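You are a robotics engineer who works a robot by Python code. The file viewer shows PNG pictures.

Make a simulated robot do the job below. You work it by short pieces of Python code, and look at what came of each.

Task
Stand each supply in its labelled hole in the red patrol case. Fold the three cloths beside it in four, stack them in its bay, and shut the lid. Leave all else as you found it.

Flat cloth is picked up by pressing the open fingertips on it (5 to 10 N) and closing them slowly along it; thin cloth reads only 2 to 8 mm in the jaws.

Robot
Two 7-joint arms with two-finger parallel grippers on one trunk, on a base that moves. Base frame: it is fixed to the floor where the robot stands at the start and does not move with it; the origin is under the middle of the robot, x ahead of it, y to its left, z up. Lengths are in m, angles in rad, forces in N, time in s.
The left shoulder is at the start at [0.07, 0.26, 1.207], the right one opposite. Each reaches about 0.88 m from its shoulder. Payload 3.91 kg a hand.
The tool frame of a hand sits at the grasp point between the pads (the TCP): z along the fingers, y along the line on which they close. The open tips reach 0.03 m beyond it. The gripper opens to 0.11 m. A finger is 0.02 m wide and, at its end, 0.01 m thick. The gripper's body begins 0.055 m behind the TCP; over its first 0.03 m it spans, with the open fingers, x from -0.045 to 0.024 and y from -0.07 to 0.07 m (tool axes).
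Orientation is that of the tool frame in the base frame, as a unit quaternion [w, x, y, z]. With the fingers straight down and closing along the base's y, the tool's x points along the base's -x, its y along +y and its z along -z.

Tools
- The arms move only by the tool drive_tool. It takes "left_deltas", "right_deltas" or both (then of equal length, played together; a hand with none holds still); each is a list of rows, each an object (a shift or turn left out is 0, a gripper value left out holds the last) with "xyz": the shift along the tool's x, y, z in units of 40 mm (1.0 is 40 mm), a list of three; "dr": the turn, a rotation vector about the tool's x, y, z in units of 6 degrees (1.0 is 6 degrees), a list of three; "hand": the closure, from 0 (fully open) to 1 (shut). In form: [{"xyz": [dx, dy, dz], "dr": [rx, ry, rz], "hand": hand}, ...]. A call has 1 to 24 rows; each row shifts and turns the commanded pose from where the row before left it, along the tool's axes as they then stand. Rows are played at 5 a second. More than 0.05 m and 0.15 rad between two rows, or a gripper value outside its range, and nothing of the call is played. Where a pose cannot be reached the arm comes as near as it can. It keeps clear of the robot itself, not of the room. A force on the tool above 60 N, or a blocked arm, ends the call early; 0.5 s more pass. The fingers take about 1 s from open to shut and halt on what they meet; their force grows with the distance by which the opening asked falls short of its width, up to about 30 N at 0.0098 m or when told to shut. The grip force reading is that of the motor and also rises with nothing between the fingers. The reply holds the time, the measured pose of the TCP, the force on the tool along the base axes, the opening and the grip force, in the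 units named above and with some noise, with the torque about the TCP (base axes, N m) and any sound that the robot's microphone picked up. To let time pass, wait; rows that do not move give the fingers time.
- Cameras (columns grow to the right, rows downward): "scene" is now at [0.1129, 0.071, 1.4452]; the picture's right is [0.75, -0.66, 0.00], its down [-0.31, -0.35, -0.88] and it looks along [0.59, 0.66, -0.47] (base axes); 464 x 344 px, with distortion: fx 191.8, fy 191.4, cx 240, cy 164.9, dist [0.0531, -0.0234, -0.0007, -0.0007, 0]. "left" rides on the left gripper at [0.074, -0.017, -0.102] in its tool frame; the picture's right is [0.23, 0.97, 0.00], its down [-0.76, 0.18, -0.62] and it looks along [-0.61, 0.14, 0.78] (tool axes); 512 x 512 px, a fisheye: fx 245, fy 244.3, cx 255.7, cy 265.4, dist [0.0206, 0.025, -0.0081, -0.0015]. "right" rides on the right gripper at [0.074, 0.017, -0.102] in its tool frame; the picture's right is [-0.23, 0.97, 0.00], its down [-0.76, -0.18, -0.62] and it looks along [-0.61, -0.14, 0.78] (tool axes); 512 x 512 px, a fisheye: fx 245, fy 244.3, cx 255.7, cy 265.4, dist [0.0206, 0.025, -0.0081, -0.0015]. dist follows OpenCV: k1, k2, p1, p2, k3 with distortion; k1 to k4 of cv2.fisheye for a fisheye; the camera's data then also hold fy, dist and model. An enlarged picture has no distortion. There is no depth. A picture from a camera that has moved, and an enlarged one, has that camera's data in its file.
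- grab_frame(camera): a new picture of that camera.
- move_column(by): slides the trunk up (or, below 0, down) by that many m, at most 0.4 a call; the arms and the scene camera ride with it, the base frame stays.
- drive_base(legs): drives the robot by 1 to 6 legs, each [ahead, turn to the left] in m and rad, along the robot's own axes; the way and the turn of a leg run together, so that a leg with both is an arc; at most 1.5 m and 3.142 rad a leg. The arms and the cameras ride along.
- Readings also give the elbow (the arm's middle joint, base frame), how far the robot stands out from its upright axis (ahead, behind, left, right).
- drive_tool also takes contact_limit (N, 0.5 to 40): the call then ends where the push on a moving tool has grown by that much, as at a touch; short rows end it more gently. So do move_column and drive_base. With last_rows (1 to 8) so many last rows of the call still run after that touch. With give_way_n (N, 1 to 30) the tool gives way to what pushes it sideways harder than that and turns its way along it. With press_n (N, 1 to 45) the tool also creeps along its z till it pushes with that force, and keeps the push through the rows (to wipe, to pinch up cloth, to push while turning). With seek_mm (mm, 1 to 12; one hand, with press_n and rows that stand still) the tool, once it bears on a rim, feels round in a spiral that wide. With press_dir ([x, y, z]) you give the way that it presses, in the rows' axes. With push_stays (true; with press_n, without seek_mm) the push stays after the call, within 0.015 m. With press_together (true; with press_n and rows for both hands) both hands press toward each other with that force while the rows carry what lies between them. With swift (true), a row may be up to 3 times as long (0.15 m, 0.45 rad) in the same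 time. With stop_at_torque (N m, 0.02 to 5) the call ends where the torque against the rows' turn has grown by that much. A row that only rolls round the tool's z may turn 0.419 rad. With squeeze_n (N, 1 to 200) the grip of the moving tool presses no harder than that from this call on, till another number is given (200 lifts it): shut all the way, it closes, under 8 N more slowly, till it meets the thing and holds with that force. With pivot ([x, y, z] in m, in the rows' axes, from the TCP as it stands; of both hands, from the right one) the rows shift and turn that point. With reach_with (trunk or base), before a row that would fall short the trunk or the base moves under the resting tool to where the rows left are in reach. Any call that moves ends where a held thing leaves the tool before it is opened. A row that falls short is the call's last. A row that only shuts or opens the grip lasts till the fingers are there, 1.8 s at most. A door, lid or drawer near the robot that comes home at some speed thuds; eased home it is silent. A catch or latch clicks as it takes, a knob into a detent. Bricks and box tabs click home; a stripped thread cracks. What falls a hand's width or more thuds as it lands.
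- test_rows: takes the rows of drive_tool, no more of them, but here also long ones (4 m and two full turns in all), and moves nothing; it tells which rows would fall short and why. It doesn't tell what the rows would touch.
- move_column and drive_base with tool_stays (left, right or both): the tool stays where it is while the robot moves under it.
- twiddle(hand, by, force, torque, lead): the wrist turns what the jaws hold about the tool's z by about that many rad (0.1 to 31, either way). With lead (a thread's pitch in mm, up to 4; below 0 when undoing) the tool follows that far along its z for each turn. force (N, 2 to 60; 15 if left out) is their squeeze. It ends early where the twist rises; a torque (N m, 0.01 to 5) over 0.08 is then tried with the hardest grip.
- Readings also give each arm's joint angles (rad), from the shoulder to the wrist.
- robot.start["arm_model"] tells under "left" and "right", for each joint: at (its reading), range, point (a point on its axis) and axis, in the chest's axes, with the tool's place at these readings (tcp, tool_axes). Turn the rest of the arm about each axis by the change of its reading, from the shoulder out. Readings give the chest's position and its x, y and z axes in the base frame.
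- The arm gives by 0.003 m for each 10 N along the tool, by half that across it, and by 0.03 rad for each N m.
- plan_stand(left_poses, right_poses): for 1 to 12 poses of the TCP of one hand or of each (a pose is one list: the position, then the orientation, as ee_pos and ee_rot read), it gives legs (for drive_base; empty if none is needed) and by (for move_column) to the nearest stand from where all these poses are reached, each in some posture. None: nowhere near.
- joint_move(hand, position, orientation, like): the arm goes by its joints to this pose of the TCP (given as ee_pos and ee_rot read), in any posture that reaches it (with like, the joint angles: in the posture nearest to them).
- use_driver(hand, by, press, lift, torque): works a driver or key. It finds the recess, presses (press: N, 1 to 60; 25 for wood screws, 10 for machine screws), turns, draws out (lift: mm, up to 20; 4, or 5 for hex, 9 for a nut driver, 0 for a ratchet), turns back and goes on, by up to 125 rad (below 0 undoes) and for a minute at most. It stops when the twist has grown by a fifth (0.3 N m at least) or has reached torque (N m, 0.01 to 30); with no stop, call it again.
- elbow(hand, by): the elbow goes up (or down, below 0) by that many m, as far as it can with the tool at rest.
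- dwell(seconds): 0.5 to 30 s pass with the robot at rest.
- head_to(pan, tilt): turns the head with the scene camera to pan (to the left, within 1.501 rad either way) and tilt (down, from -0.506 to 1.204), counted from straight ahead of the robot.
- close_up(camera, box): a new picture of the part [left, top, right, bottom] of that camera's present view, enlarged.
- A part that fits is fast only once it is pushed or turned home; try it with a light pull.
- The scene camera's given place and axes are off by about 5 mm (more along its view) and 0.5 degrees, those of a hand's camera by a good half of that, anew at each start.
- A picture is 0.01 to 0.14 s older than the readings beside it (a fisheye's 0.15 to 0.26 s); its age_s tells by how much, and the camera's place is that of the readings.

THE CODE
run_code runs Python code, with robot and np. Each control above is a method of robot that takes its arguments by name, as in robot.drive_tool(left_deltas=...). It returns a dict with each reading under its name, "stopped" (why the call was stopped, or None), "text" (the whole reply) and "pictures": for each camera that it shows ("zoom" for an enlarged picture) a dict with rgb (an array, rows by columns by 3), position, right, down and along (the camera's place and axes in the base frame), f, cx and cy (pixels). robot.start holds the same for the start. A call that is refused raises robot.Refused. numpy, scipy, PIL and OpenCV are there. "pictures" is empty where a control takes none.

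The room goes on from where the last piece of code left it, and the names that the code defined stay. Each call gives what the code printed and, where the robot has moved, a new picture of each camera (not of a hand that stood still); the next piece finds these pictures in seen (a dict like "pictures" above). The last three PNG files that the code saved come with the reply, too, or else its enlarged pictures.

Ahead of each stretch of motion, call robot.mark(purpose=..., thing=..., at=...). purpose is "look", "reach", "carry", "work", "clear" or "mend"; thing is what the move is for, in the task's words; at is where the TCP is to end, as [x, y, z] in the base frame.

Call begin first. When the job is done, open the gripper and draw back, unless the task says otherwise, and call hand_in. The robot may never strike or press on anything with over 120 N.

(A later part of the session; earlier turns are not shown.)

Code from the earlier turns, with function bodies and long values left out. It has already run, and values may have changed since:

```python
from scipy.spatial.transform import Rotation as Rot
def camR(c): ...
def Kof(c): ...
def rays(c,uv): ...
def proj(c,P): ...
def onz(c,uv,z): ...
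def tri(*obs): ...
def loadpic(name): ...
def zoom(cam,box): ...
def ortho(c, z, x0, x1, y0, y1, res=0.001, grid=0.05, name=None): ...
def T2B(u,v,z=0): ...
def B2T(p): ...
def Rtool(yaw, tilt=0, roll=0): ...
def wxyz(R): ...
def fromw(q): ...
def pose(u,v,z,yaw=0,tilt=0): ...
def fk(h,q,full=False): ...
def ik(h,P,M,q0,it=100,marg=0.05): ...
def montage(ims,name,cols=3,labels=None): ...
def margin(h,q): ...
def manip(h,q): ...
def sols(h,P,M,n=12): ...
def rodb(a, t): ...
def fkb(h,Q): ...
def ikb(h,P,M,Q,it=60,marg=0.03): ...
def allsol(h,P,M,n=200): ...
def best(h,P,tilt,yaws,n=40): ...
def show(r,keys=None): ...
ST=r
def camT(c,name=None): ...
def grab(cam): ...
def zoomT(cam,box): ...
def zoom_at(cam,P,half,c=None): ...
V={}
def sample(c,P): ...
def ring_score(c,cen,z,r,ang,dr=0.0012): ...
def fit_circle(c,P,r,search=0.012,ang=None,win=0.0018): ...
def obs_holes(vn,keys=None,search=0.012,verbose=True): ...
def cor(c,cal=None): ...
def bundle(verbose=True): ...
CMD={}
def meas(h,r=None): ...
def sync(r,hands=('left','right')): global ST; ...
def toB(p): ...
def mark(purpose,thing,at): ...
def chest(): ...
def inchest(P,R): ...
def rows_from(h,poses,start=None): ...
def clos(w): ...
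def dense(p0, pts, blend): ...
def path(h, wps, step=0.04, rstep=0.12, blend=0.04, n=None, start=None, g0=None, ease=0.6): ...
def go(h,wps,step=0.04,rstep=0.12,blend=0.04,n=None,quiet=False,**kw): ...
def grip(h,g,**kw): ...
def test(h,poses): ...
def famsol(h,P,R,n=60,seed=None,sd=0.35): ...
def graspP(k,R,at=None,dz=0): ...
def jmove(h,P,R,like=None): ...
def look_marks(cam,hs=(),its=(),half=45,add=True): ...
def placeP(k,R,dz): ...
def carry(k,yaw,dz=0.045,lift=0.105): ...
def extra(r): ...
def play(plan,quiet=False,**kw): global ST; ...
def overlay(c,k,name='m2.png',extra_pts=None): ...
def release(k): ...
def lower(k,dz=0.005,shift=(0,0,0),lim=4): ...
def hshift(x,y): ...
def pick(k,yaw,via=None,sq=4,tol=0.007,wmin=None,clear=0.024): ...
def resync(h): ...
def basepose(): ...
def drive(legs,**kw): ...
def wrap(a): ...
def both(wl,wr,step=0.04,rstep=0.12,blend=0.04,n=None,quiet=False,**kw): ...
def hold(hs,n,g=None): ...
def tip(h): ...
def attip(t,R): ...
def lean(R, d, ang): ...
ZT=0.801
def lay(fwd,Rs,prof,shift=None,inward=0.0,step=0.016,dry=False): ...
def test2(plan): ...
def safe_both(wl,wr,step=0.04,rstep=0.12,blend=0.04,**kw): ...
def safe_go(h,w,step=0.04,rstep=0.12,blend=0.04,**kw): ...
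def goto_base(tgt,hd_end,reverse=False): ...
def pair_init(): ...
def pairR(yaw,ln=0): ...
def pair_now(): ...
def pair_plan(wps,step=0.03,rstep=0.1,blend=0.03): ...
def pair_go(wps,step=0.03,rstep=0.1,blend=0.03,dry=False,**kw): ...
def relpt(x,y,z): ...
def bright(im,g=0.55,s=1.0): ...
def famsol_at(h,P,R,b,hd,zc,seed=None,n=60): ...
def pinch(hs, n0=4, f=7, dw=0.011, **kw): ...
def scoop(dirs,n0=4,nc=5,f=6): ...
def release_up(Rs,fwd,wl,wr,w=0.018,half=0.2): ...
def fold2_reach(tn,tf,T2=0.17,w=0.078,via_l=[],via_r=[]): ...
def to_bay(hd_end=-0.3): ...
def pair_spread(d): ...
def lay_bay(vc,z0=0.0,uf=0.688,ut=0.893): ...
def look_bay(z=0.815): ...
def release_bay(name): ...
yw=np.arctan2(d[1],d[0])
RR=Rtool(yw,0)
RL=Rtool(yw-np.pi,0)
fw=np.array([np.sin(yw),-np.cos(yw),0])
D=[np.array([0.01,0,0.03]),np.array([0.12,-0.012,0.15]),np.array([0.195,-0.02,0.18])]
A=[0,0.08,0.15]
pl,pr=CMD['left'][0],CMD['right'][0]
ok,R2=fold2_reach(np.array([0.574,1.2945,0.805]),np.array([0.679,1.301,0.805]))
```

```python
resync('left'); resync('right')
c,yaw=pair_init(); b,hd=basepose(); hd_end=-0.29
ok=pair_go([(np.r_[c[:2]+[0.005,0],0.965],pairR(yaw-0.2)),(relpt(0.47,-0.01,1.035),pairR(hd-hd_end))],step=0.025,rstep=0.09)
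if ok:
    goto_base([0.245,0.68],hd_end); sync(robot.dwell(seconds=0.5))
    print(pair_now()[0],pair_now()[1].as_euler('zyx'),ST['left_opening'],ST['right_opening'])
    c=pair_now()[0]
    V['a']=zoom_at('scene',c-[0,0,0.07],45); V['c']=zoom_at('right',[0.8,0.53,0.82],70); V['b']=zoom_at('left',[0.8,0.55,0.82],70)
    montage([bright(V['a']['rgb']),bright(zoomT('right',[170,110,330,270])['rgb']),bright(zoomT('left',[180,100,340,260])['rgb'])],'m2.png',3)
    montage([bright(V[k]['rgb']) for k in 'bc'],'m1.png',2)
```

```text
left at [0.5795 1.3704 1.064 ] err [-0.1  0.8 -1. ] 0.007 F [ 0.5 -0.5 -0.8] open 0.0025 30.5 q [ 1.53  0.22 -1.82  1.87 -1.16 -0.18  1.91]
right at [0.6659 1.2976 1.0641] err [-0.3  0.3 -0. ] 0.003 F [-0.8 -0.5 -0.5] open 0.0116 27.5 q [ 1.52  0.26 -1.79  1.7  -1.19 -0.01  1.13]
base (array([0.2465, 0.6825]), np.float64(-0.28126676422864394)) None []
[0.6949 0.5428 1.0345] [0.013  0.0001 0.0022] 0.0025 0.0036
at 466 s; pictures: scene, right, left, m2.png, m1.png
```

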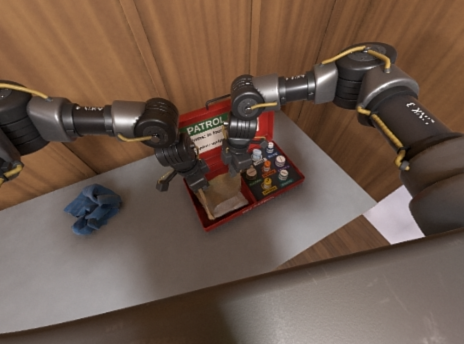

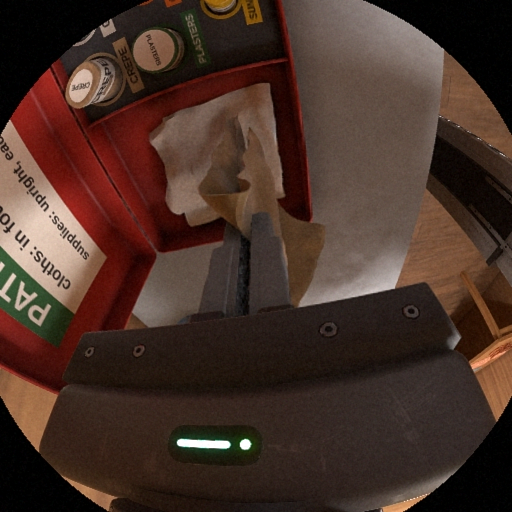

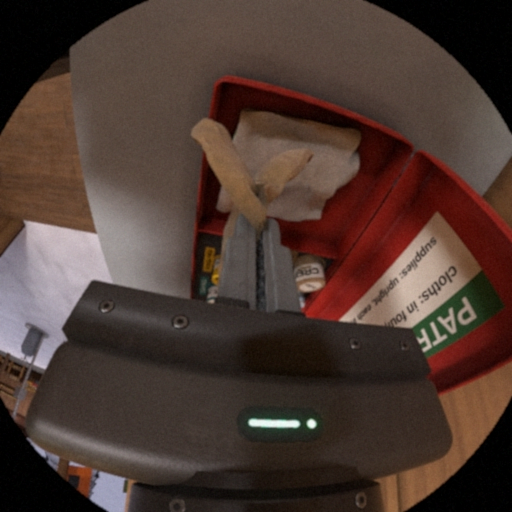

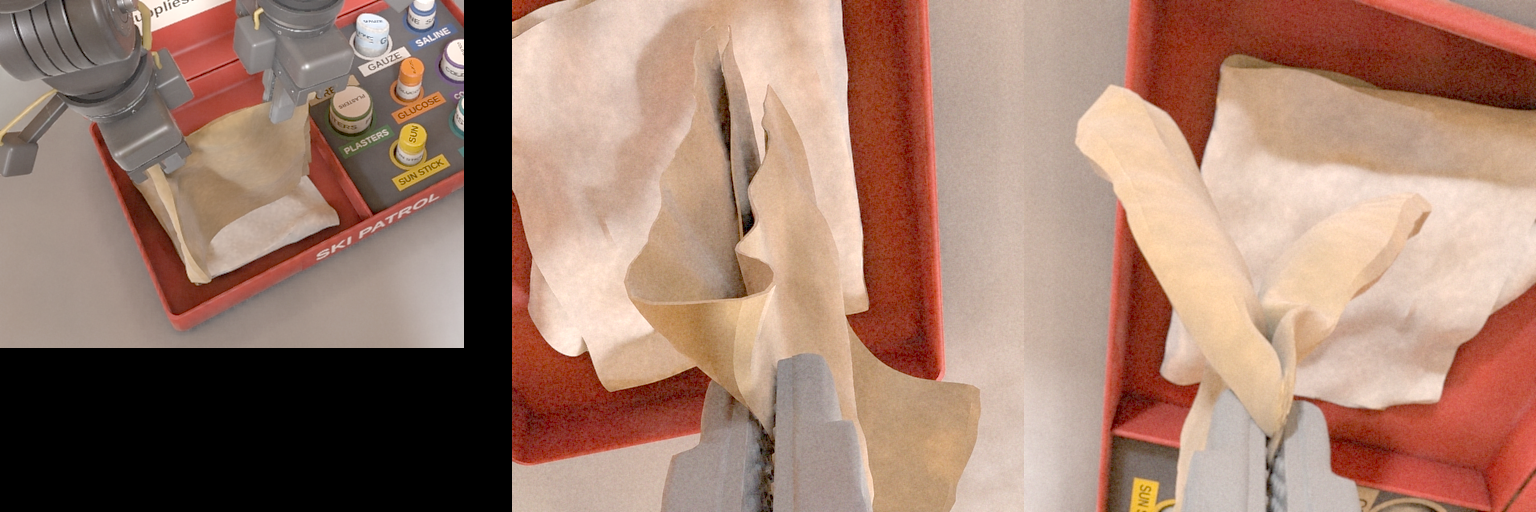

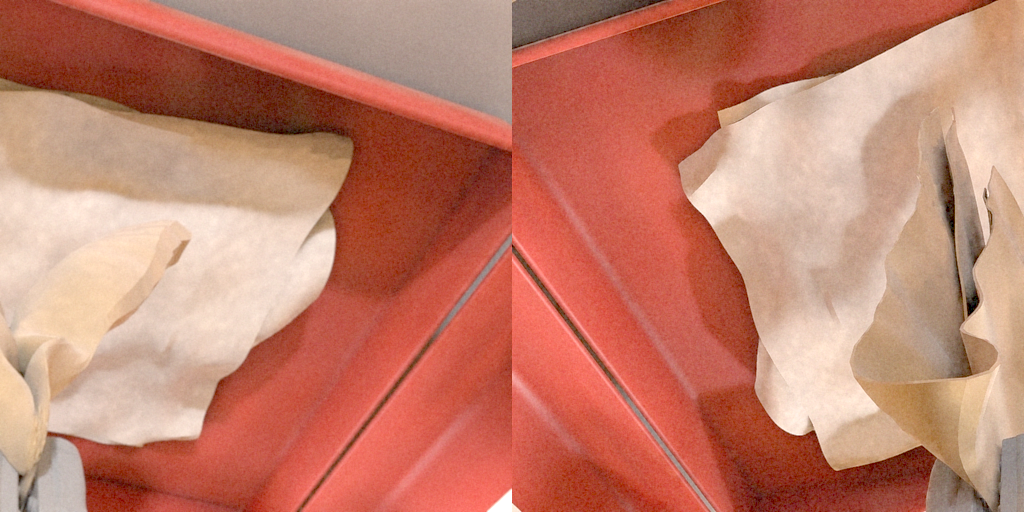

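```python
mark('carry','tan cloth',[0.805,0.48,0.862])
drive([[0.055,0.03]]); sync(robot.dwell(seconds=0.5))
vc=0.540
W1=[(np.array([0.60,vc,1.02]),pairR(0,-0.1)),(np.array([0.565,vc,0.99]),pairR(0,-0.12)),(np.array([0.572,vc,0.952]),pairR(0,-0.12))]
W2=[(np.array([0.66,vc,0.944]),pairR(0,-0.14)),(np.array([0.72,vc,0.905]),pairR(0,-0.2)),(np.array([0.768,vc,0.866]),pairR(0,-0.26)),(np.array([0.800,vc,0.833]),pairR(0,-0.3))]
pair_go(W1+W2,dry=True)
```

```text
base (array([0.3055, 0.6669]), np.float64(-0.2516221218103085)) None []
NOT PLAYED: right hand would fall short: row 18 (row 18: joint 3 at its end (1 is at the shoulder); short by 0.008 m and 0.0 rad; another posture of the arm reaches the last pose; with reach_with the robot looks for a place from which the rows are in reach)
at 468 s; pictures: scene, right, left
```

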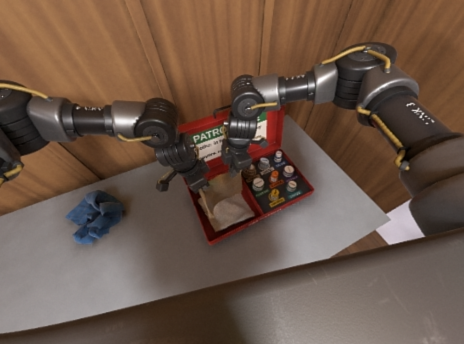

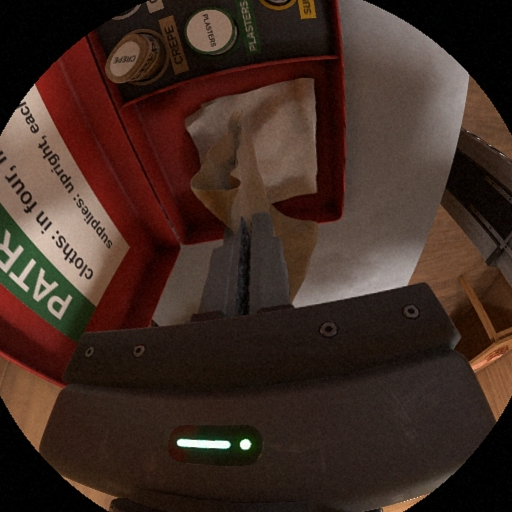

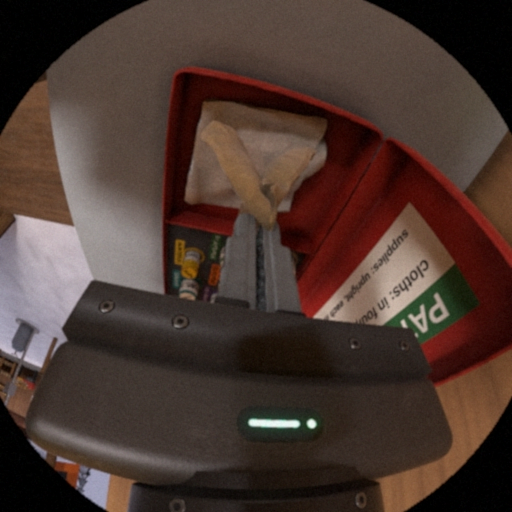

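```python
W2=[(np.array([0.66,vc,0.944]),pairR(0,-0.12)),(np.array([0.72,vc,0.905]),pairR(0,-0.16)),(np.array([0.768,vc,0.866]),pairR(0,-0.19)),(np.array([0.799,vc,0.833]),pairR(0,-0.2))]
txt=test2(pair_plan(W1+W2)); print(txt)
if 'short' not in txt:
    pair_go(W1,step=0.02,blend=0.02)
    c=pair_now()[0]
    montage([bright(zoom_at('scene',c-[0,0,0.07],45)['rgb']),bright(zoomT('right',[130,70,350,290])['rgb']),bright(zoomT('left',[160,70,380,290])['rgb'])],'m2.png',3)
```

```text
every row is in reach
left at [0.575  0.5961 0.9835] err [-0.6 -0.3  1.7] 0.003 F [-0.3 -0.1 -0.3] open 0.0025 30.0 q [ 1.28  0.03 -1.93  2.07 -1.16 -0.45  2.22]
right at [0.5738 0.4842 0.9815] err [-1.7  0.6  0.6] 0.002 F [-0.7  0.1 -0.9] open 0.0036 3.9 q [ 1.28  0.36 -1.88  2.13 -1.19 -0.32  1.45]
at 475 s; pictures: scene, right, left, m2.png
```

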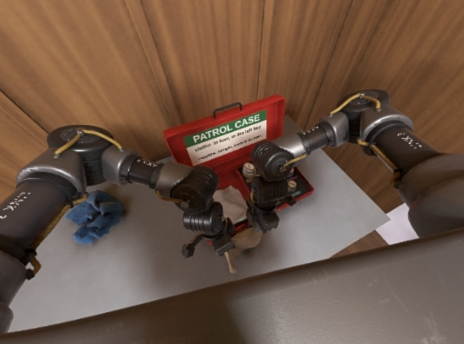

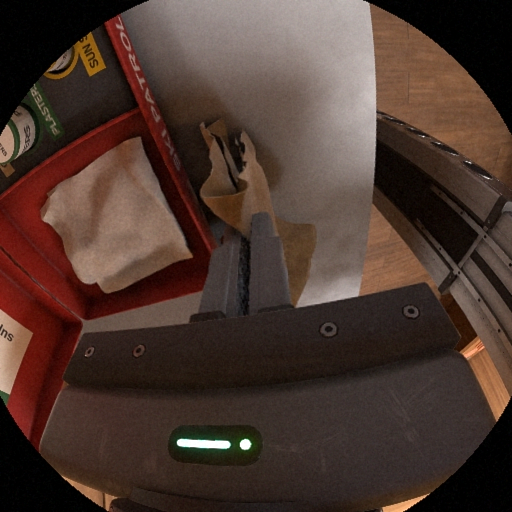

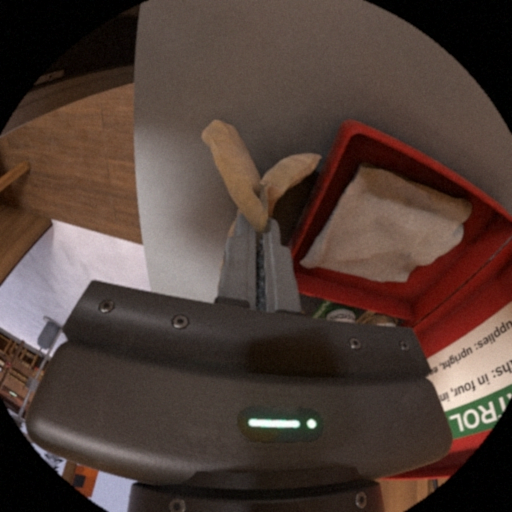

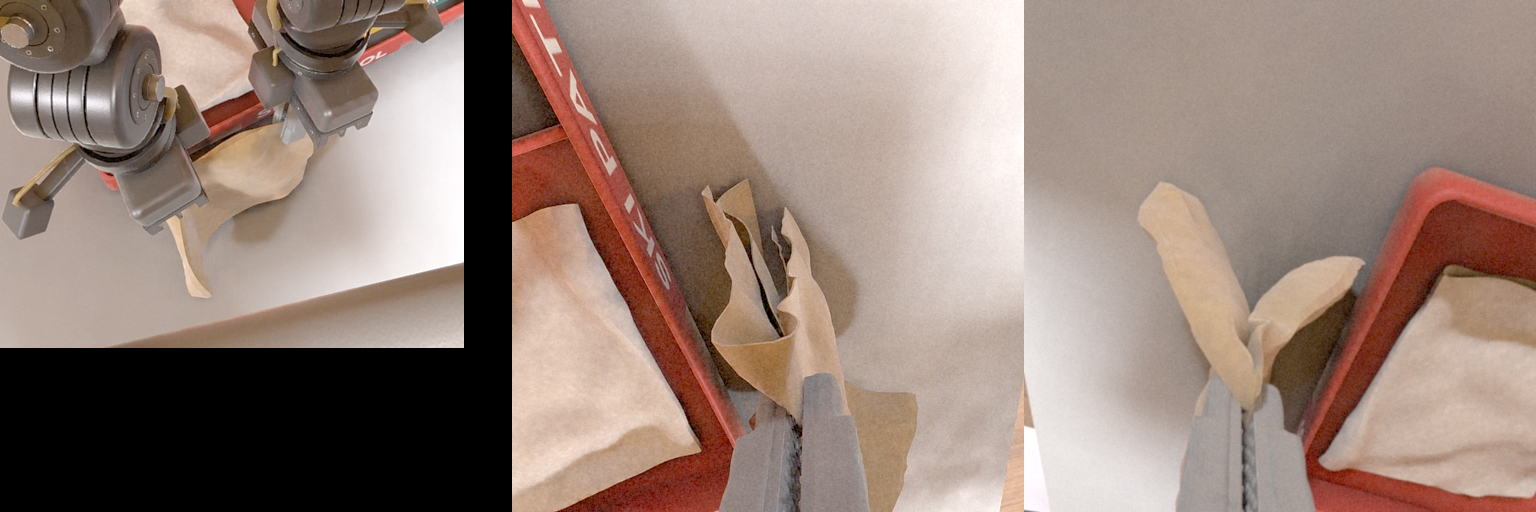

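```python
print(W2)
print(tip('left'),tip('right'))
```

```text
[(array([0.66 , 0.54 , 0.944]), Rotation.from_matrix(array([[ 0.9928,  0.    ,  0.1197],
                            [ 0.    ,  1.    ,  0.    ],
                            [-0.1197,  0.    ,  0.9928]]))), (array([0.72 , 0.54 , 0.905]), Rotation.from_matrix(array([[ 0.9872,  0.    ,  0.1593],
                            [ 0.    ,  1.    ,  0.    ],
                            [-0.1593,  0.    ,  0.9872]]))), (array([0.768, 0.54 , 0.866]), Rotation.from_matrix(array([[ 0.982 ,  0.    ,  0.1889],
                            [ 0.    ,  1.    ,  0.    ],
                            [-0.1889,  0.    ,  0.982 ]]))), (array([0.799, 0.54 , 0.833]), Rotation.from_matrix(array([[ 0.9801,  0.    ,  0.1987],
                            [ 0.    ,  1.    ,  0.    ],
                            [-0.1987,  0.    ,  0.9801]])))]
[0.5721 0.5913 0.9524] [0.5719 0.4887 0.9516]
at 475 s; pictures: none, as the robot has not moved
```

```python
mark('carry','tan cloth into the bay',[0.80,0.54,0.86])
ok=pair_go(W2,step=0.019,blend=0.025,quiet=False); print(ok,tip('left'),tip('right'))
look_bay(0.83)
```

```text
left at [0.8042 0.5957 0.8643] err [-0.7 -0.7  1.9] 0.006 F [-0.3 -0.5 -0.8] open 0.0025 30.0 q [ 1.18  0.07 -1.99  1.   -0.9   0.13  1.26]
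right at [0.8035 0.4839 0.8621] err [-1.3  0.3  0.6] 0.004 F [-0.7  0.4 -0.7] open 0.0036 4.0 q [ 1.15 -0.2  -2.19  0.45 -1.02  0.5   0.6 ]
True [0.7991 0.5913 0.8334] [0.7989 0.4887 0.8326]
at 479 s; pictures: scene, right, left, m1.png, m2.png
```

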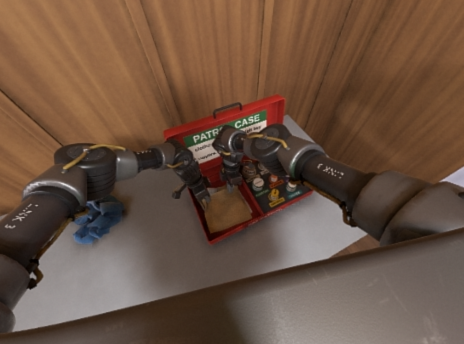

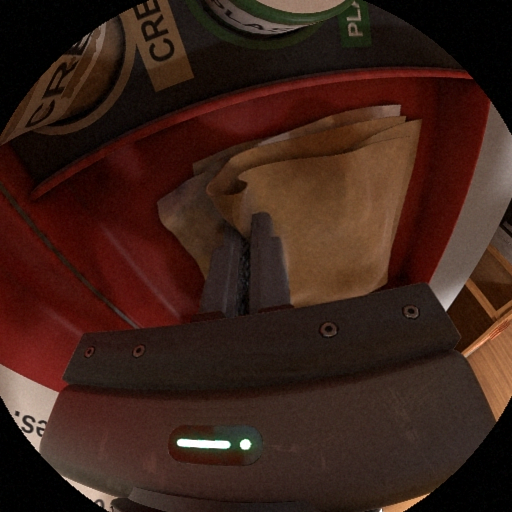

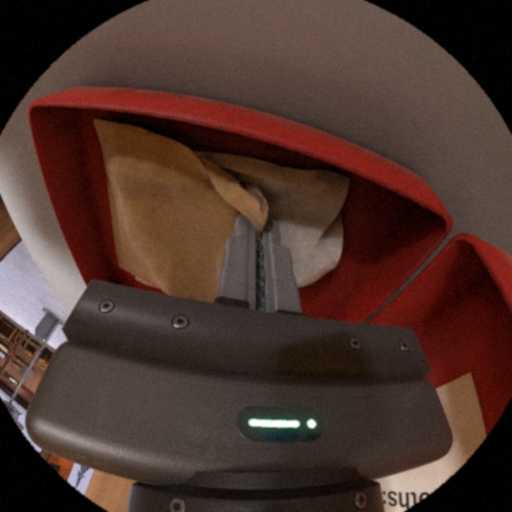

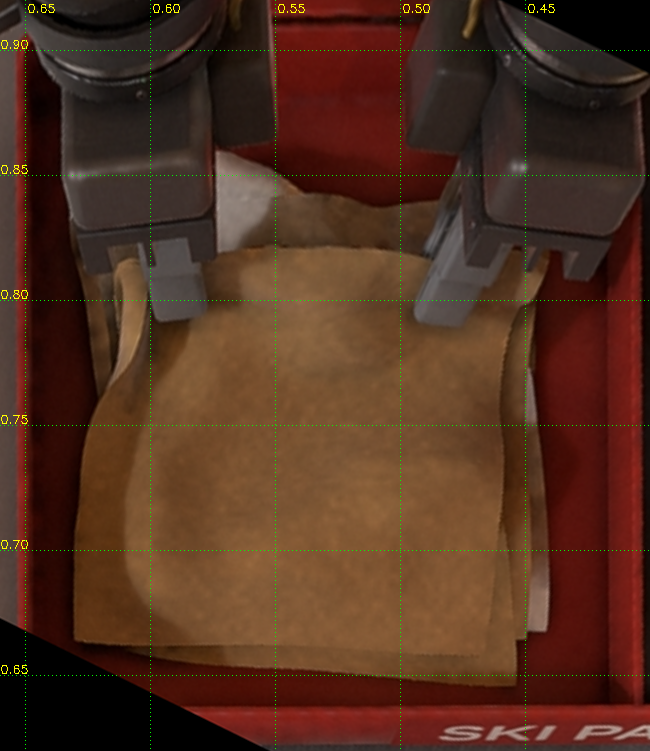

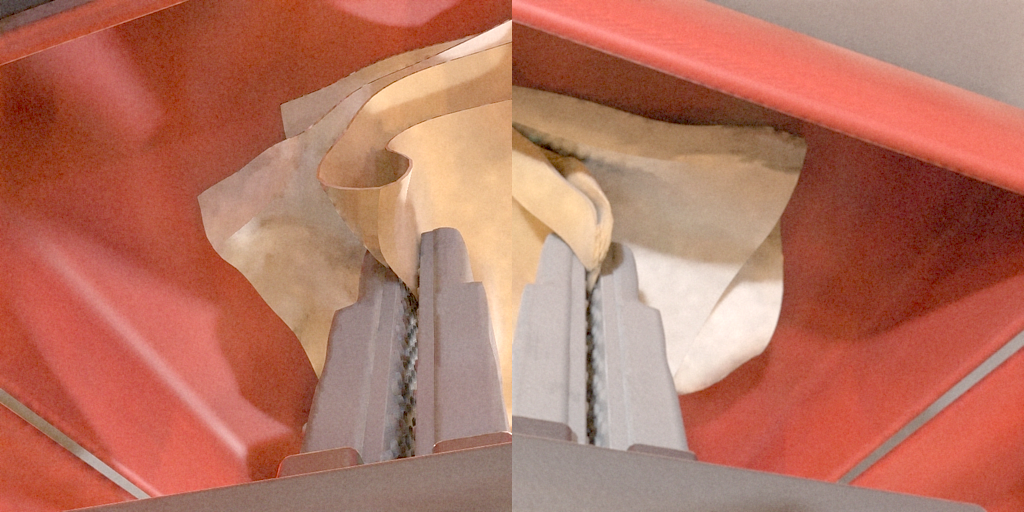

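```python
def release_fwd(name,wl,wr):
    mark('clear',name,wr[-1][0])
    plan={h:[(CMD[h][0]+[0.004,0,0],CMD[h][1],clos(max(0.016,ST[h+'_opening']+0.011)))] for h in ('left','right')}
    W={}
    for h in ('left','right'):
        p,R=plan[h][0][:2]
        W[h]=[(p+[0.008,0,0.04],Rot.from_euler('y',-0.08)*R,None)]
    # test first
    old=dict(CMD)
    for h in W: CMD[h]=plan[h][0][:2]
    n=max(len(path('left',W['left']+wl,0.025,blend=0.02)),len(path('right',W['right']+wr,0.025,blend=0.02)))
    P={'left':plan['left']+path('left',W['left']+wl,0.025,blend=0.02,n=n),'right':plan['right']+path('right',W['right']+wr,0.025,blend=0.02,n=n)}
    CMD.update(old)
    txt=test2(P); print(txt)
    if 'short' in txt or 'every row is in reach' not in txt: return False
    play(plan,quiet=True)
    ok=safe_both(W['left']+wl,W['right']+wr,step=0.025,blend=0.02)
    V['a']=zoom_at('scene',[0.76,0.53,0.82],32); V['c']=zoom_at('right',[0.76,0.53,0.82],90); V['b']=zoom_at('left',[0.76,0.53,0.82],90)
    montage([bright(ortho(cor(V['a']),0.83,0.62,0.92,0.4,0.66,res=0.0005)),bright(V['b']['rgb']),bright(V['c']['rgb'])],'m1.png',3)
    return ok
print(release_fwd('tan cloth',[(np.array([0.72,0.73,1.0]),Rtool(-1.7,0.05),clos(0.045))],[(np.array([0.70,0.39,1.0]),Rtool(1.25,0.05),clos(0.045))]))
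```

```text
every row is in reach
left at [0.7197 0.73   1.0019] err [-0.3 -0.   1.9] 0.005 F [-0.2 -0.2 -0.5] open 0.0437 0.1 q [ 1.47  0.43 -2.01  2.08 -1.13 -0.32  1.72]
right at [0.6984 0.3907 1.0005] err [-1.6  0.7  0.5] 0.005 F [-0.8 -0.   0. ] open 0.0452 0.0 q [ 1.38  0.46 -1.81  1.84 -1.25 -0.25  1.42]
True
at 483 s; pictures: scene, right, left, m1.png
```

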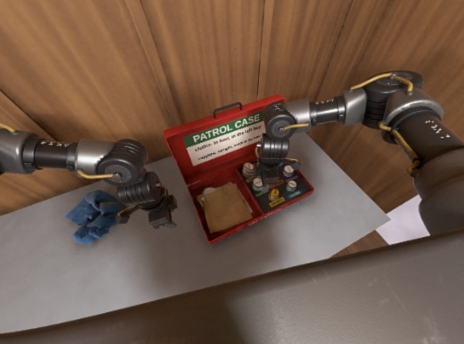

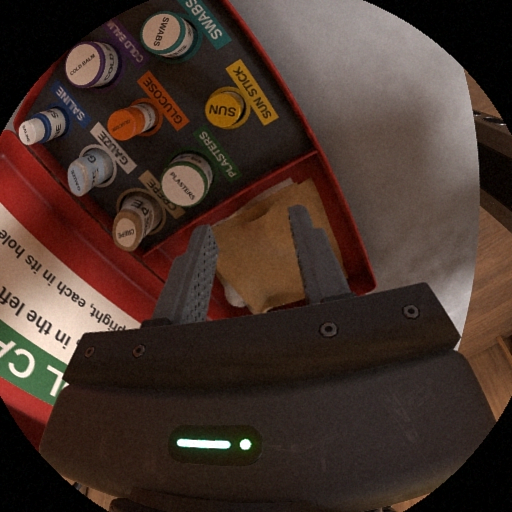

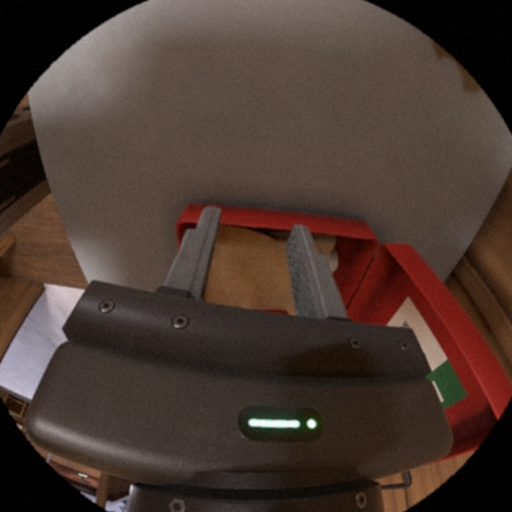

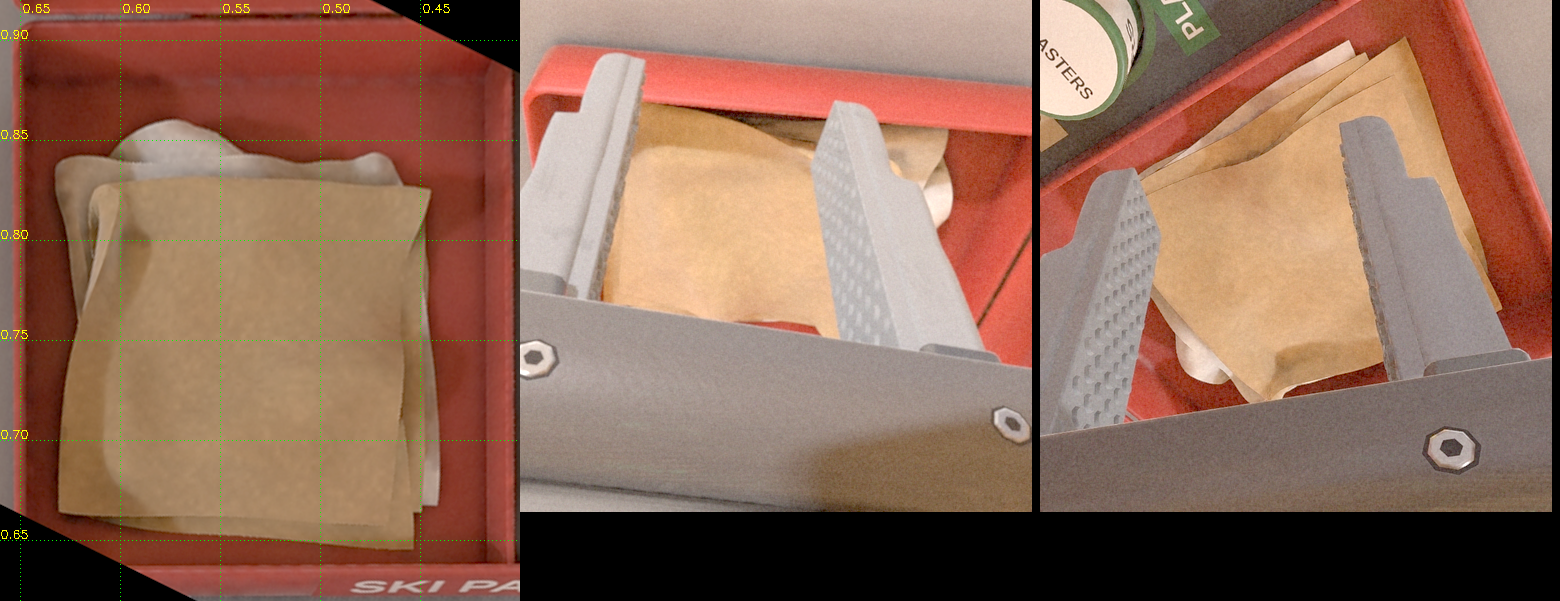

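```python
V['sb3']=zoom_at('scene',[0.96,1.03,0.82],36)
montage([bright(V['sb3']['rgb']),bright(V['sb2']['rgb']),bright(V['rb2']['rgb']),bright(V['lb2']['rgb'])],'m1.png',2)
print(basepose(),[ (k,np.round(cor(V[k])['position'],3)) for k in ('sb3','sb2','rb2','lb2','lb','sb')])
montage([bright(ortho(cor(V[k]),0.81,0.8,1.12,0.88,1.2,res=0.0005)) for k in ('sb3','sb2','rb2','lb2')],'m2.png',2)
```

```text
(array([0.2983, 0.6691]), np.float64(-0.2516221218103085)) [('sb3', array([0.415, 0.624, 1.606])), ('sb2', array([0.342, 0.966, 1.604])), ('rb2', array([0.63 , 0.654, 1.149])), ('lb2', array([0.474, 1.495, 1.46 ])), ('lb', array([0.505, 0.979, 1.46 ])), ('sb', array([0.359, 0.446, 1.605]))]
at 483 s; pictures: m1.png, m2.png
```

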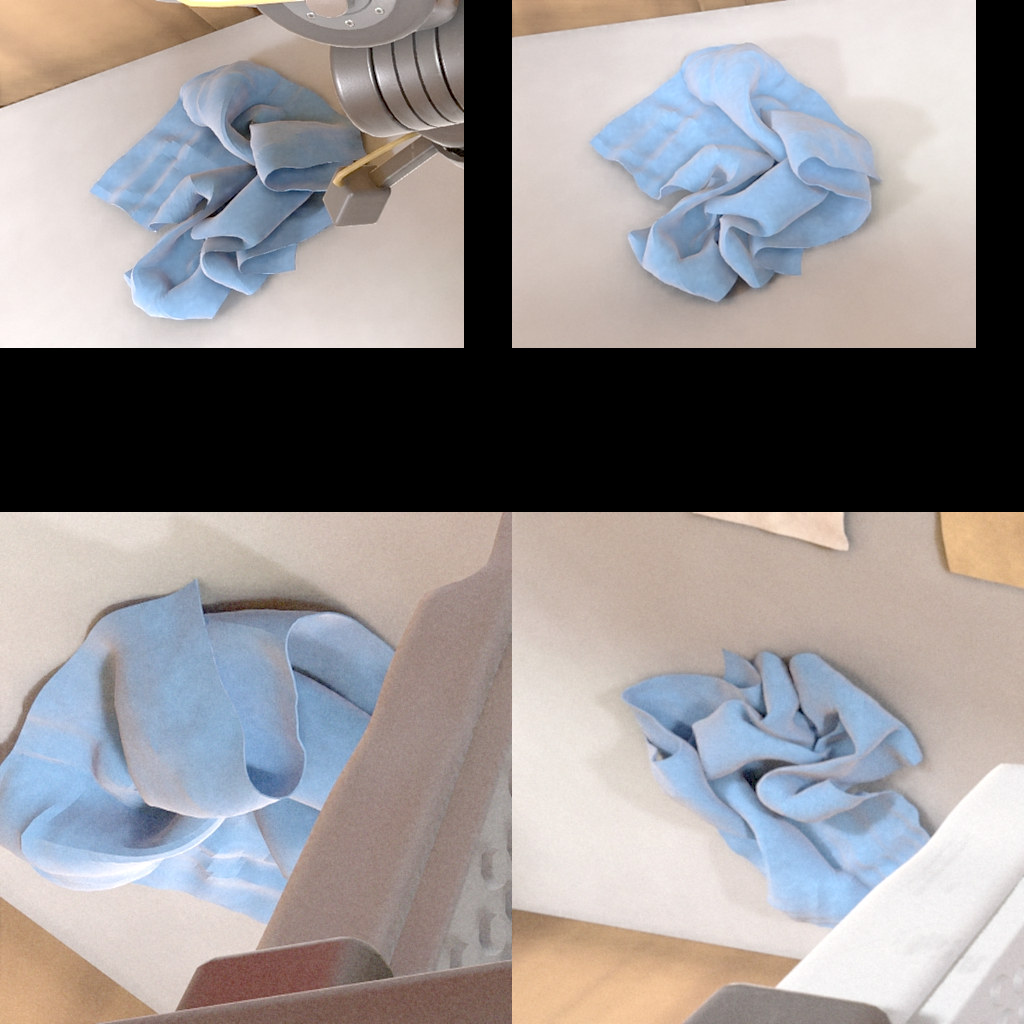

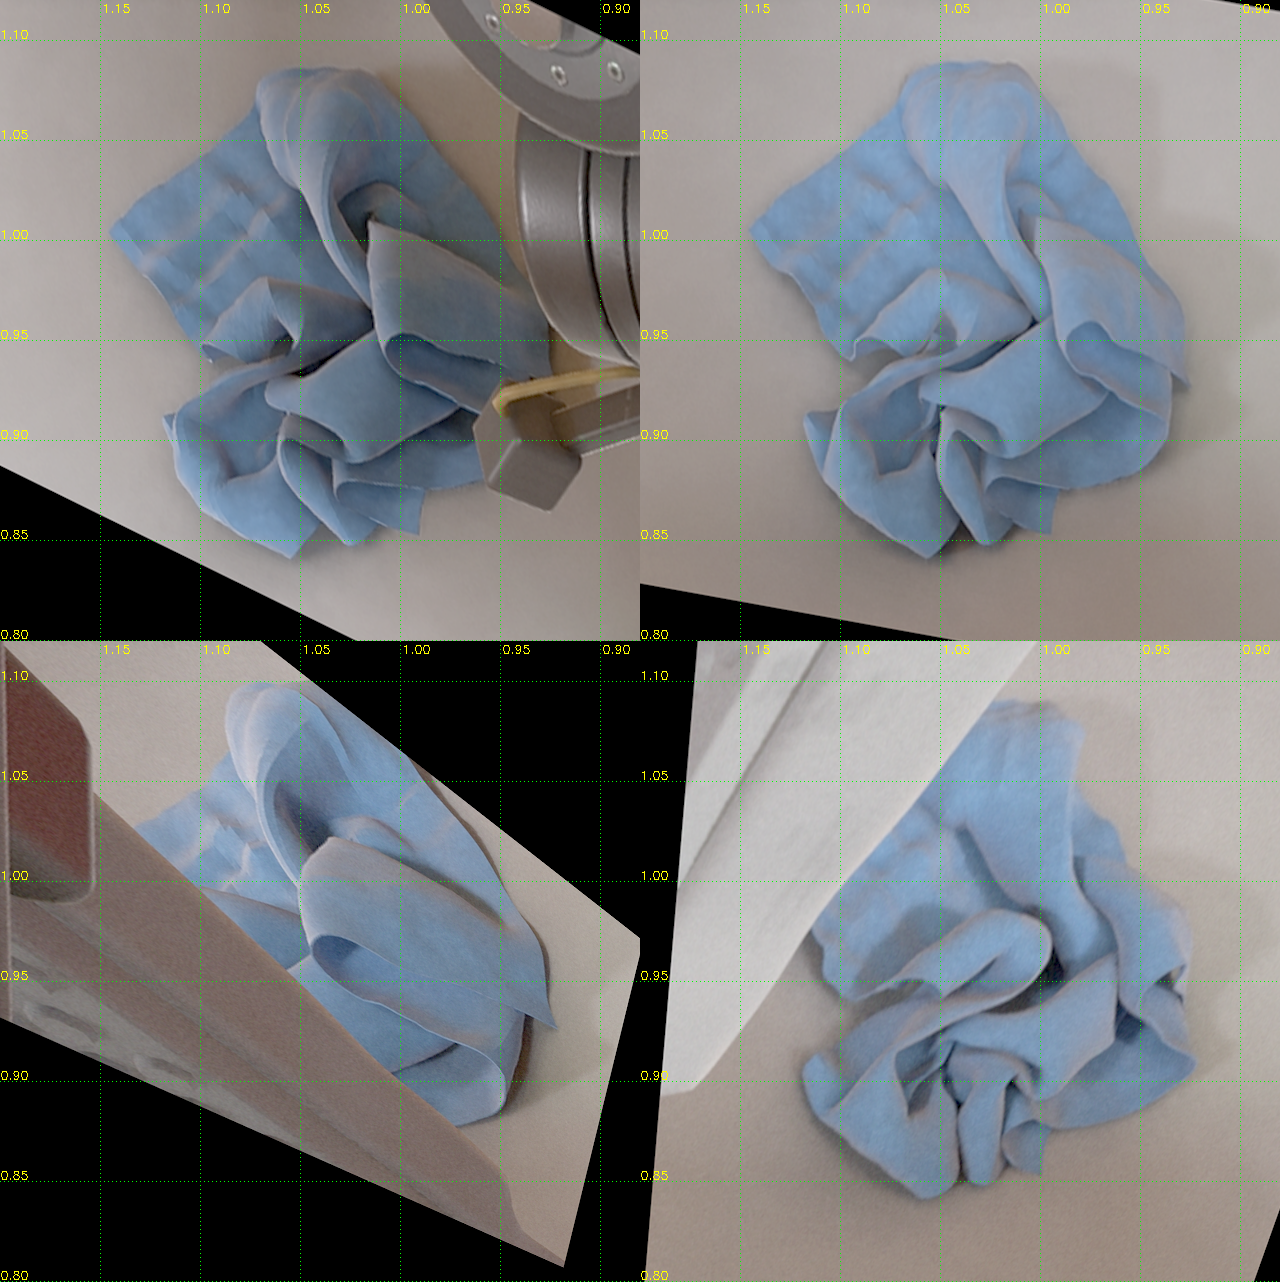

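```python
s3,s2,r2,l2=[cor(V[k]) for k in ('sb3','sb2','rb2','lb2')]
print('B',tri((s2,[880-512,181]),(r2,[197,579-512])))
print('A',tri((s2,[590-512,143]),(s3,[90,190])))
print('C',tri((s2,[801-512,275]),(s3,[295,270]),(l2,[724-512,648-512])))
print('loop top',tri((s2,[806-512,158]),(s3,[268,167]),(r2,[250,780-512])))
print('ridge far',tri((s2,[765-512,112]),(s3,[251,123]),(r2,[150,805-512])))
b=np.array([0.35,0.98])
for zc in (1.408,1.33,1.25,1.18):
    print('zc',zc)
    for yaw,t in ((0,0.17),(0,0.35),(0.67,0.3),(-0.9,0),(-0.9,0.17)):
        R=Rtool(yaw,t); print('  L',yaw,t,famsol_at('left',attip(np.array([1.0,1.11,0.803]),R),R,b,0,zc))
    for yaw,t in ((0,0.17),(0.6,0.3),(np.pi/2+0.3,0.17),(np.pi,0.)):
        R=Rtool(yaw,t); print('  R',yaw,t,famsol_at('right',attip(np.array([0.945,0.93,0.803]),R),R,b,0,zc))
    R=lean(Rtool(np.pi/2+0.55,0),[np.cos(.55),np.sin(.55)],0.75); print('  R tilt',famsol_at('right',attip(np.array([0.945,0.935,0.81]),R),R,b,0,zc))
```

```text
B (array([0.9302, 0.9255, 0.8053]), [0.0, 0.0])
A (array([1.0044, 1.1452, 0.8099]), [0.0003, 0.0003])
C (array([0.8573, 0.9948, 0.8018]), [0.0005, 0.0006, 0.0001])
loop top (array([0.9249, 0.9795, 0.8566]), [0.0019, 0.0022, 0.0008])
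ridge far (array([0.9906, 1.0042, 0.8359]), [0.0017, 0.0026, 0.0015])
zc 1.408
  L 0 0.17 (0, None)
  L 0 0.35 (np.float64(0.36), array([ 0.77,  0.09, -0.94,  0.72, -0.58, -0.81,  1.33]))
  L 0.67 0.3 (np.float64(0.1), array([ 0.9 , -0.13, -0.91,  0.26, -0.49, -0.87,  1.82]))
  L -0.9 0 (0, None)
  L -0.9 0.17 (0, None)
  R 0 0.17 (np.float64(0.25), array([ 0.87, -0.08, -1.08,  0.53, -0.85, -0.77,  1.65]))
  R 0.6 0.3 (np.float64(0.41), array([ 0.76,  0.07, -1.  ,  0.82, -0.78, -0.73,  1.01]))
  R 1.8707963267948966 0.17 (0, None)
  R 3.141592653589793 0.0 (0, None)
  R tilt (np.float64(0.63), array([ 0.49,  0.24, -1.03,  1.18, -0.17, -0.56, -0.84]))
zc 1.33
  L 0 0.17 (np.float64(0.3), array([ 1.29,  0.03, -2.08,  0.76, -0.9 ,  0.03,  2.43]))
  L 0 0.35 (np.float64(0.49), array([ 0.79,  0.17, -0.82,  1.  , -0.91, -1.01,  1.57]))
  L 0.67 0.3 (np.float64(0.35), array([ 0.9 ,  0.02, -0.84,  0.71, -0.95, -1.14,  2.22]))
  L -0.9 0 (0, None)
  L -0.9 0.17 (np.float64(0.31), array([ 1.34,  0.05, -2.26,  0.78, -0.71,  0.28,  1.63]))
  R 0 0.17 (np.float64(0.39), array([ 1.2 , -0.01, -1.77,  0.9 , -1.08, -0.31,  2.46]))
  R 0.6 0.3 (np.float64(0.53), array([ 1.24,  0.13, -1.92,  1.16, -0.81, -0.27,  1.96]))
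  R 1.8707963267948966 0.17 (np.float64(0.28), array([ 1.33, -0.08, -2.26,  0.76, -0.79,  0.4 ,  0.76]))
  R 3.141592653589793 0.0 (np.float64(0.22), array([ 1.3 , -0.19, -2.22,  0.65, -0.98,  0.28, -0.56]))
  R tilt (np.float64(0.55), array([ 1.11,  0.34, -1.98,  1.47, -0.14, -0.65,  0.13]))
zc 1.25
  L 0 0.17 (np.float64(0.41), array([ 1.44,  0.12, -1.99,  1.02, -1.04, -0.03,  2.52]))
  L 0 0.35 (np.float64(0.45), array([ 1.38,  0.23, -1.85,  1.24, -1.01, -0.37,  2.55]))
  L 0.67 0.3 (np.float64(0.19), array([ 1.55, -0.07, -2.37,  1.05, -0.94,  0.06, -2.81]))
  L -0.9 0 (np.float64(0.25), array([ 1.49, -0.05, -2.32,  0.75, -0.96,  0.45,  1.65]))
  L -0.9 0.17 (np.float64(0.41), array([ 1.49,  0.15, -2.12,  1.02, -0.86,  0.2 ,  1.66]))
  R 0 0.17 (np.float64(0.3), array([ 1.39,  0.04, -1.85,  1.15, -1.16, -0.2 ,  2.7 ]))
  R 0.6 0.3 (np.float64(0.57), array([ 1.44,  0.16, -1.98,  1.38, -0.88, -0.22,  2.17]))
  R 1.8707963267948966 0.17 (np.float64(0.39), array([ 1.49,  0.01, -2.13,  1.02, -0.92,  0.32,  0.82]))
  R 3.141592653589793 0.0 (np.float64(0.33), array([ 1.45, -0.07, -2.03,  0.93, -1.13,  0.17, -0.51]))
  R tilt (np.float64(0.48), array([ 1.35,  0.35, -2.09,  1.69, -0.3 , -0.7 ,  0.41]))
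zc 1.18
  L 0 0.17 (np.float64(0.38), array([ 1.6 ,  0.15, -2.01,  1.17, -1.09,  0.04,  2.63]))
  L 0 0.35 (np.float64(0.34), array([ 1.52,  0.26, -1.84,  1.36, -1.12, -0.31,  2.66]))
  L 0.67 0.3 (np.float64(0.24), array([ 1.7 , -0.03, -2.32,  1.19, -1.01,  0.1 , -2.76]))
  L -0.9 0 (np.float64(0.31), array([ 1.64,  0.01, -2.26,  0.93, -1.03,  0.45,  1.69]))
  L -0.9 0.17 (np.float64(0.45), array([ 1.63,  0.19, -2.12,  1.17, -0.92,  0.24,  1.73]))
  R 0 0.17 (np.float64(0.2), array([ 1.52,  0.06, -1.82,  1.28, -1.26, -0.14,  2.8 ]))
  R 0.6 0.3 (np.float64(0.53), array([ 1.61,  0.18, -2.  ,  1.51, -0.93, -0.14,  2.3 ]))
  R 1.8707963267948966 0.17 (np.float64(0.44), array([ 1.64,  0.05, -2.13,  1.18, -0.94,  0.38,  0.92]))
  R 3.141592653589793 0.0 (np.float64(0.35), array([ 1.66, -0.06, -2.15,  1.13, -1.06,  0.32, -0.32]))
  R tilt (np.float64(0.46), array([ 1.52,  0.36, -2.07,  1.83, -0.48, -0.7 ,  0.61]))
at 483 s; pictures: none, as the robot has not moved
```

```python
mark('reach','blue cloth',[0.80,0.85,1.0])
drive([[-0.14,1.65],[0.29,0],[0.148,-1.40]]); sync(robot.dwell(seconds=0.5))
print(basepose(),tip('left'),tip('right'))
V['sb4']=zoom_at('scene',[0.96,1.03,0.82],36)
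montage([bright(V['sb4']['rgb']),bright(ortho(cor(V['sb4']),0.805,0.8,1.12,0.88,1.2,res=0.0005))],'m1.png',2)
```

```text
base (array([0.3489, 0.9778]), np.float64(0.01196852309256754)) None []
(array([0.3492, 0.9773]), np.float64(0.013176626178080183)) [0.7403 1.1455 0.9714] [0.8086 0.8149 0.9708]
at 493 s; pictures: scene, right, left, m1.png
```

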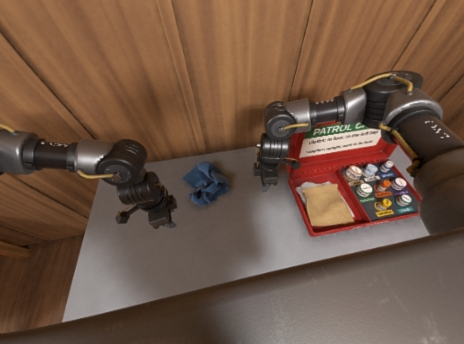

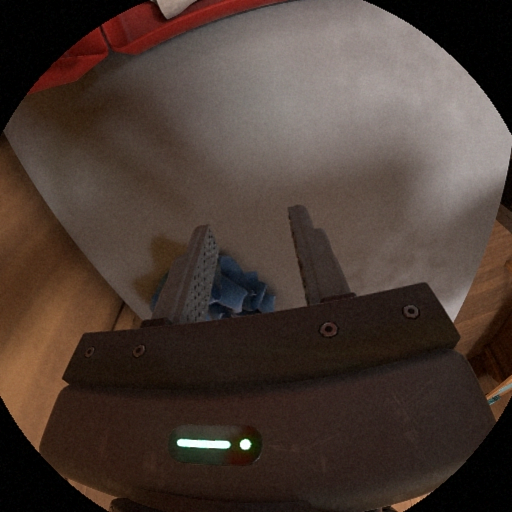

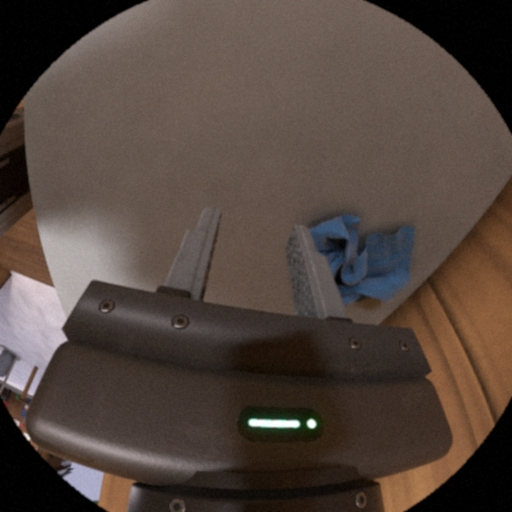

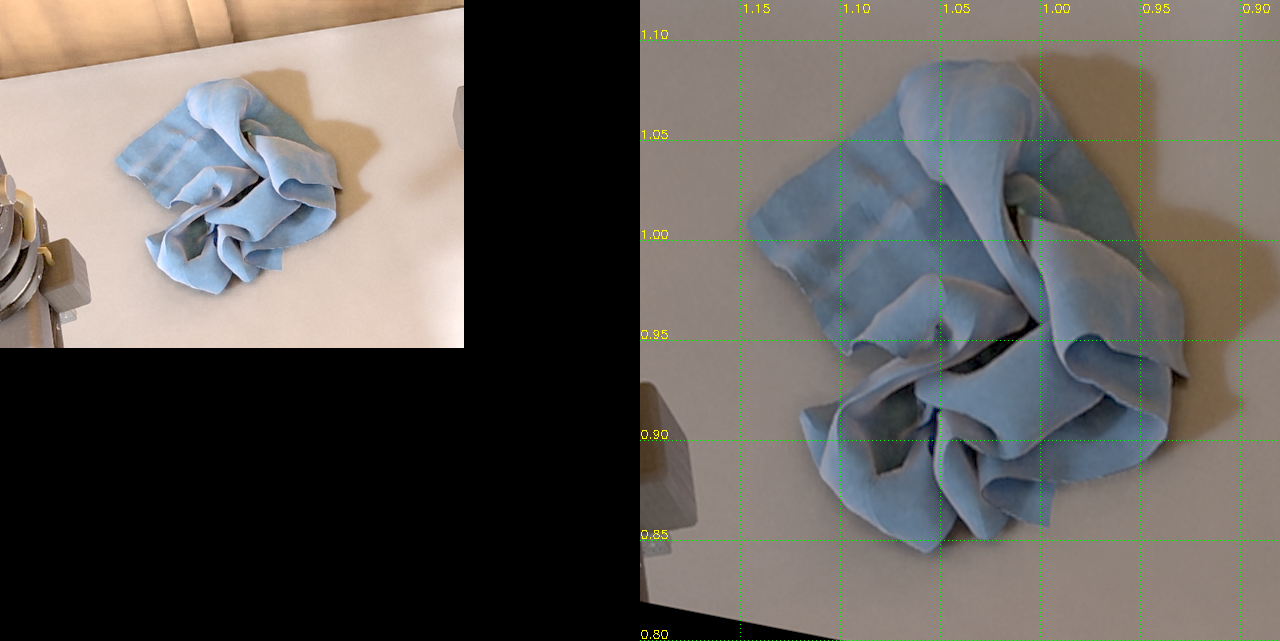

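```python
V['lb4']=zoom_at('left',[0.96,1.05,0.82],65); V['rb4']=zoom_at('right',[0.93,0.98,0.82],55)
V['sbay']=zoom_at('scene',[0.76,0.53,0.82],32)
montage([bright(V['lb4']['rgb']),bright(V['rb4']['rgb']),bright(V['sbay']['rgb']),bright(zoom_at('scene',[0.94,0.98,0.82],29)['rgb'])],'m1.png',2)
```

```text
at 493 s; pictures: m1.png
```

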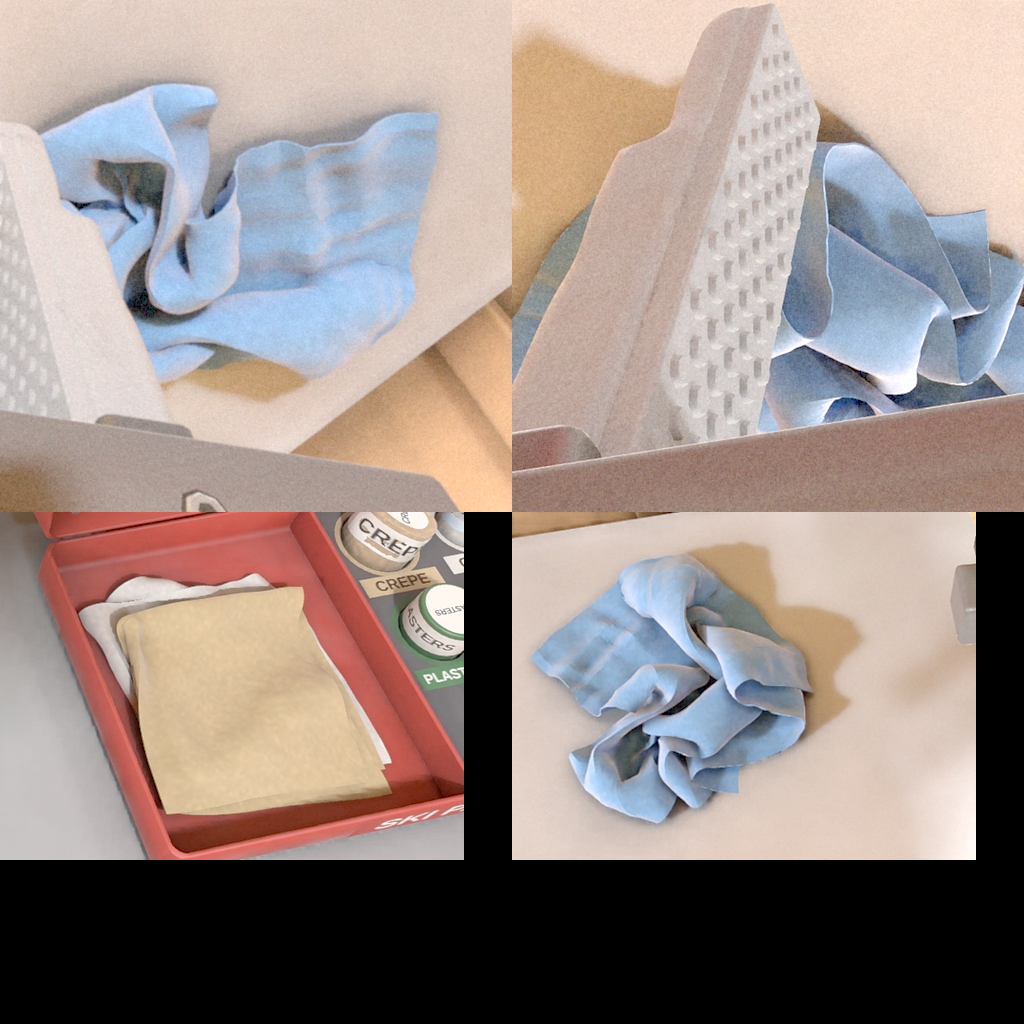

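```python
RA=Rtool(-0.913,0.17); RB=Rtool(np.pi/2,0.0)
eAB=np.array([0.61,-0.79,0]); nA=np.array([-0.79,-0.61,0]); A=np.array([1.005,1.145,0.804])
tA=A+eAB*0.02+nA*0.002
mark('reach','corners of the blue cloth',[0.94,0.925,0.835])
r=robot.move_column(by=-0.12,tool_stays='both'); sync(r); print(r['stopped'],r['chest position'],tip('left'),tip('right'))
print(safe_both([(attip(tA+[-0.03,0,0.09],RA),RA,clos(0.042)),(attip(tA+[0,0,0.05],RA),RA,None)],[(attip(np.array([0.915,0.885,0.90]),RB),RB,clos(0.04)),(attip(np.array([0.935,0.905,0.86]),RB),RB,None)],step=0.03,blend=0.03))
V['rb5']=zoom_at('right',[0.94,0.94,0.81],90); V['lb5']=zoom_at('left',A,90)
montage([bright(V['lb5']['rgb']),bright(V['rb5']['rgb'])],'m1.png',2)
```

```text
None [-0.0524, 1.0363, 1.2885] [0.7406 1.145  0.9717] [0.8086 0.8141 0.9713]
left at [1.012  1.1312 0.8824] err [-0.5 -0.8 -1.2] 0.004 F [-0.6 -0.3  0. ] open 0.0437 0.2 q [ 1.44  0.15 -1.97  0.87 -1.    0.19  1.45]
right at [0.9351 0.9048 0.8891] err [ 0.1 -0.2 -0.9] 0.002 F [-0.9 -0.4  0.3] open 0.0391 0.2 q [ 1.5   0.04 -2.01  1.12 -1.14  0.12  1.14]
True
at 499 s; pictures: scene, right, left, m1.png
```

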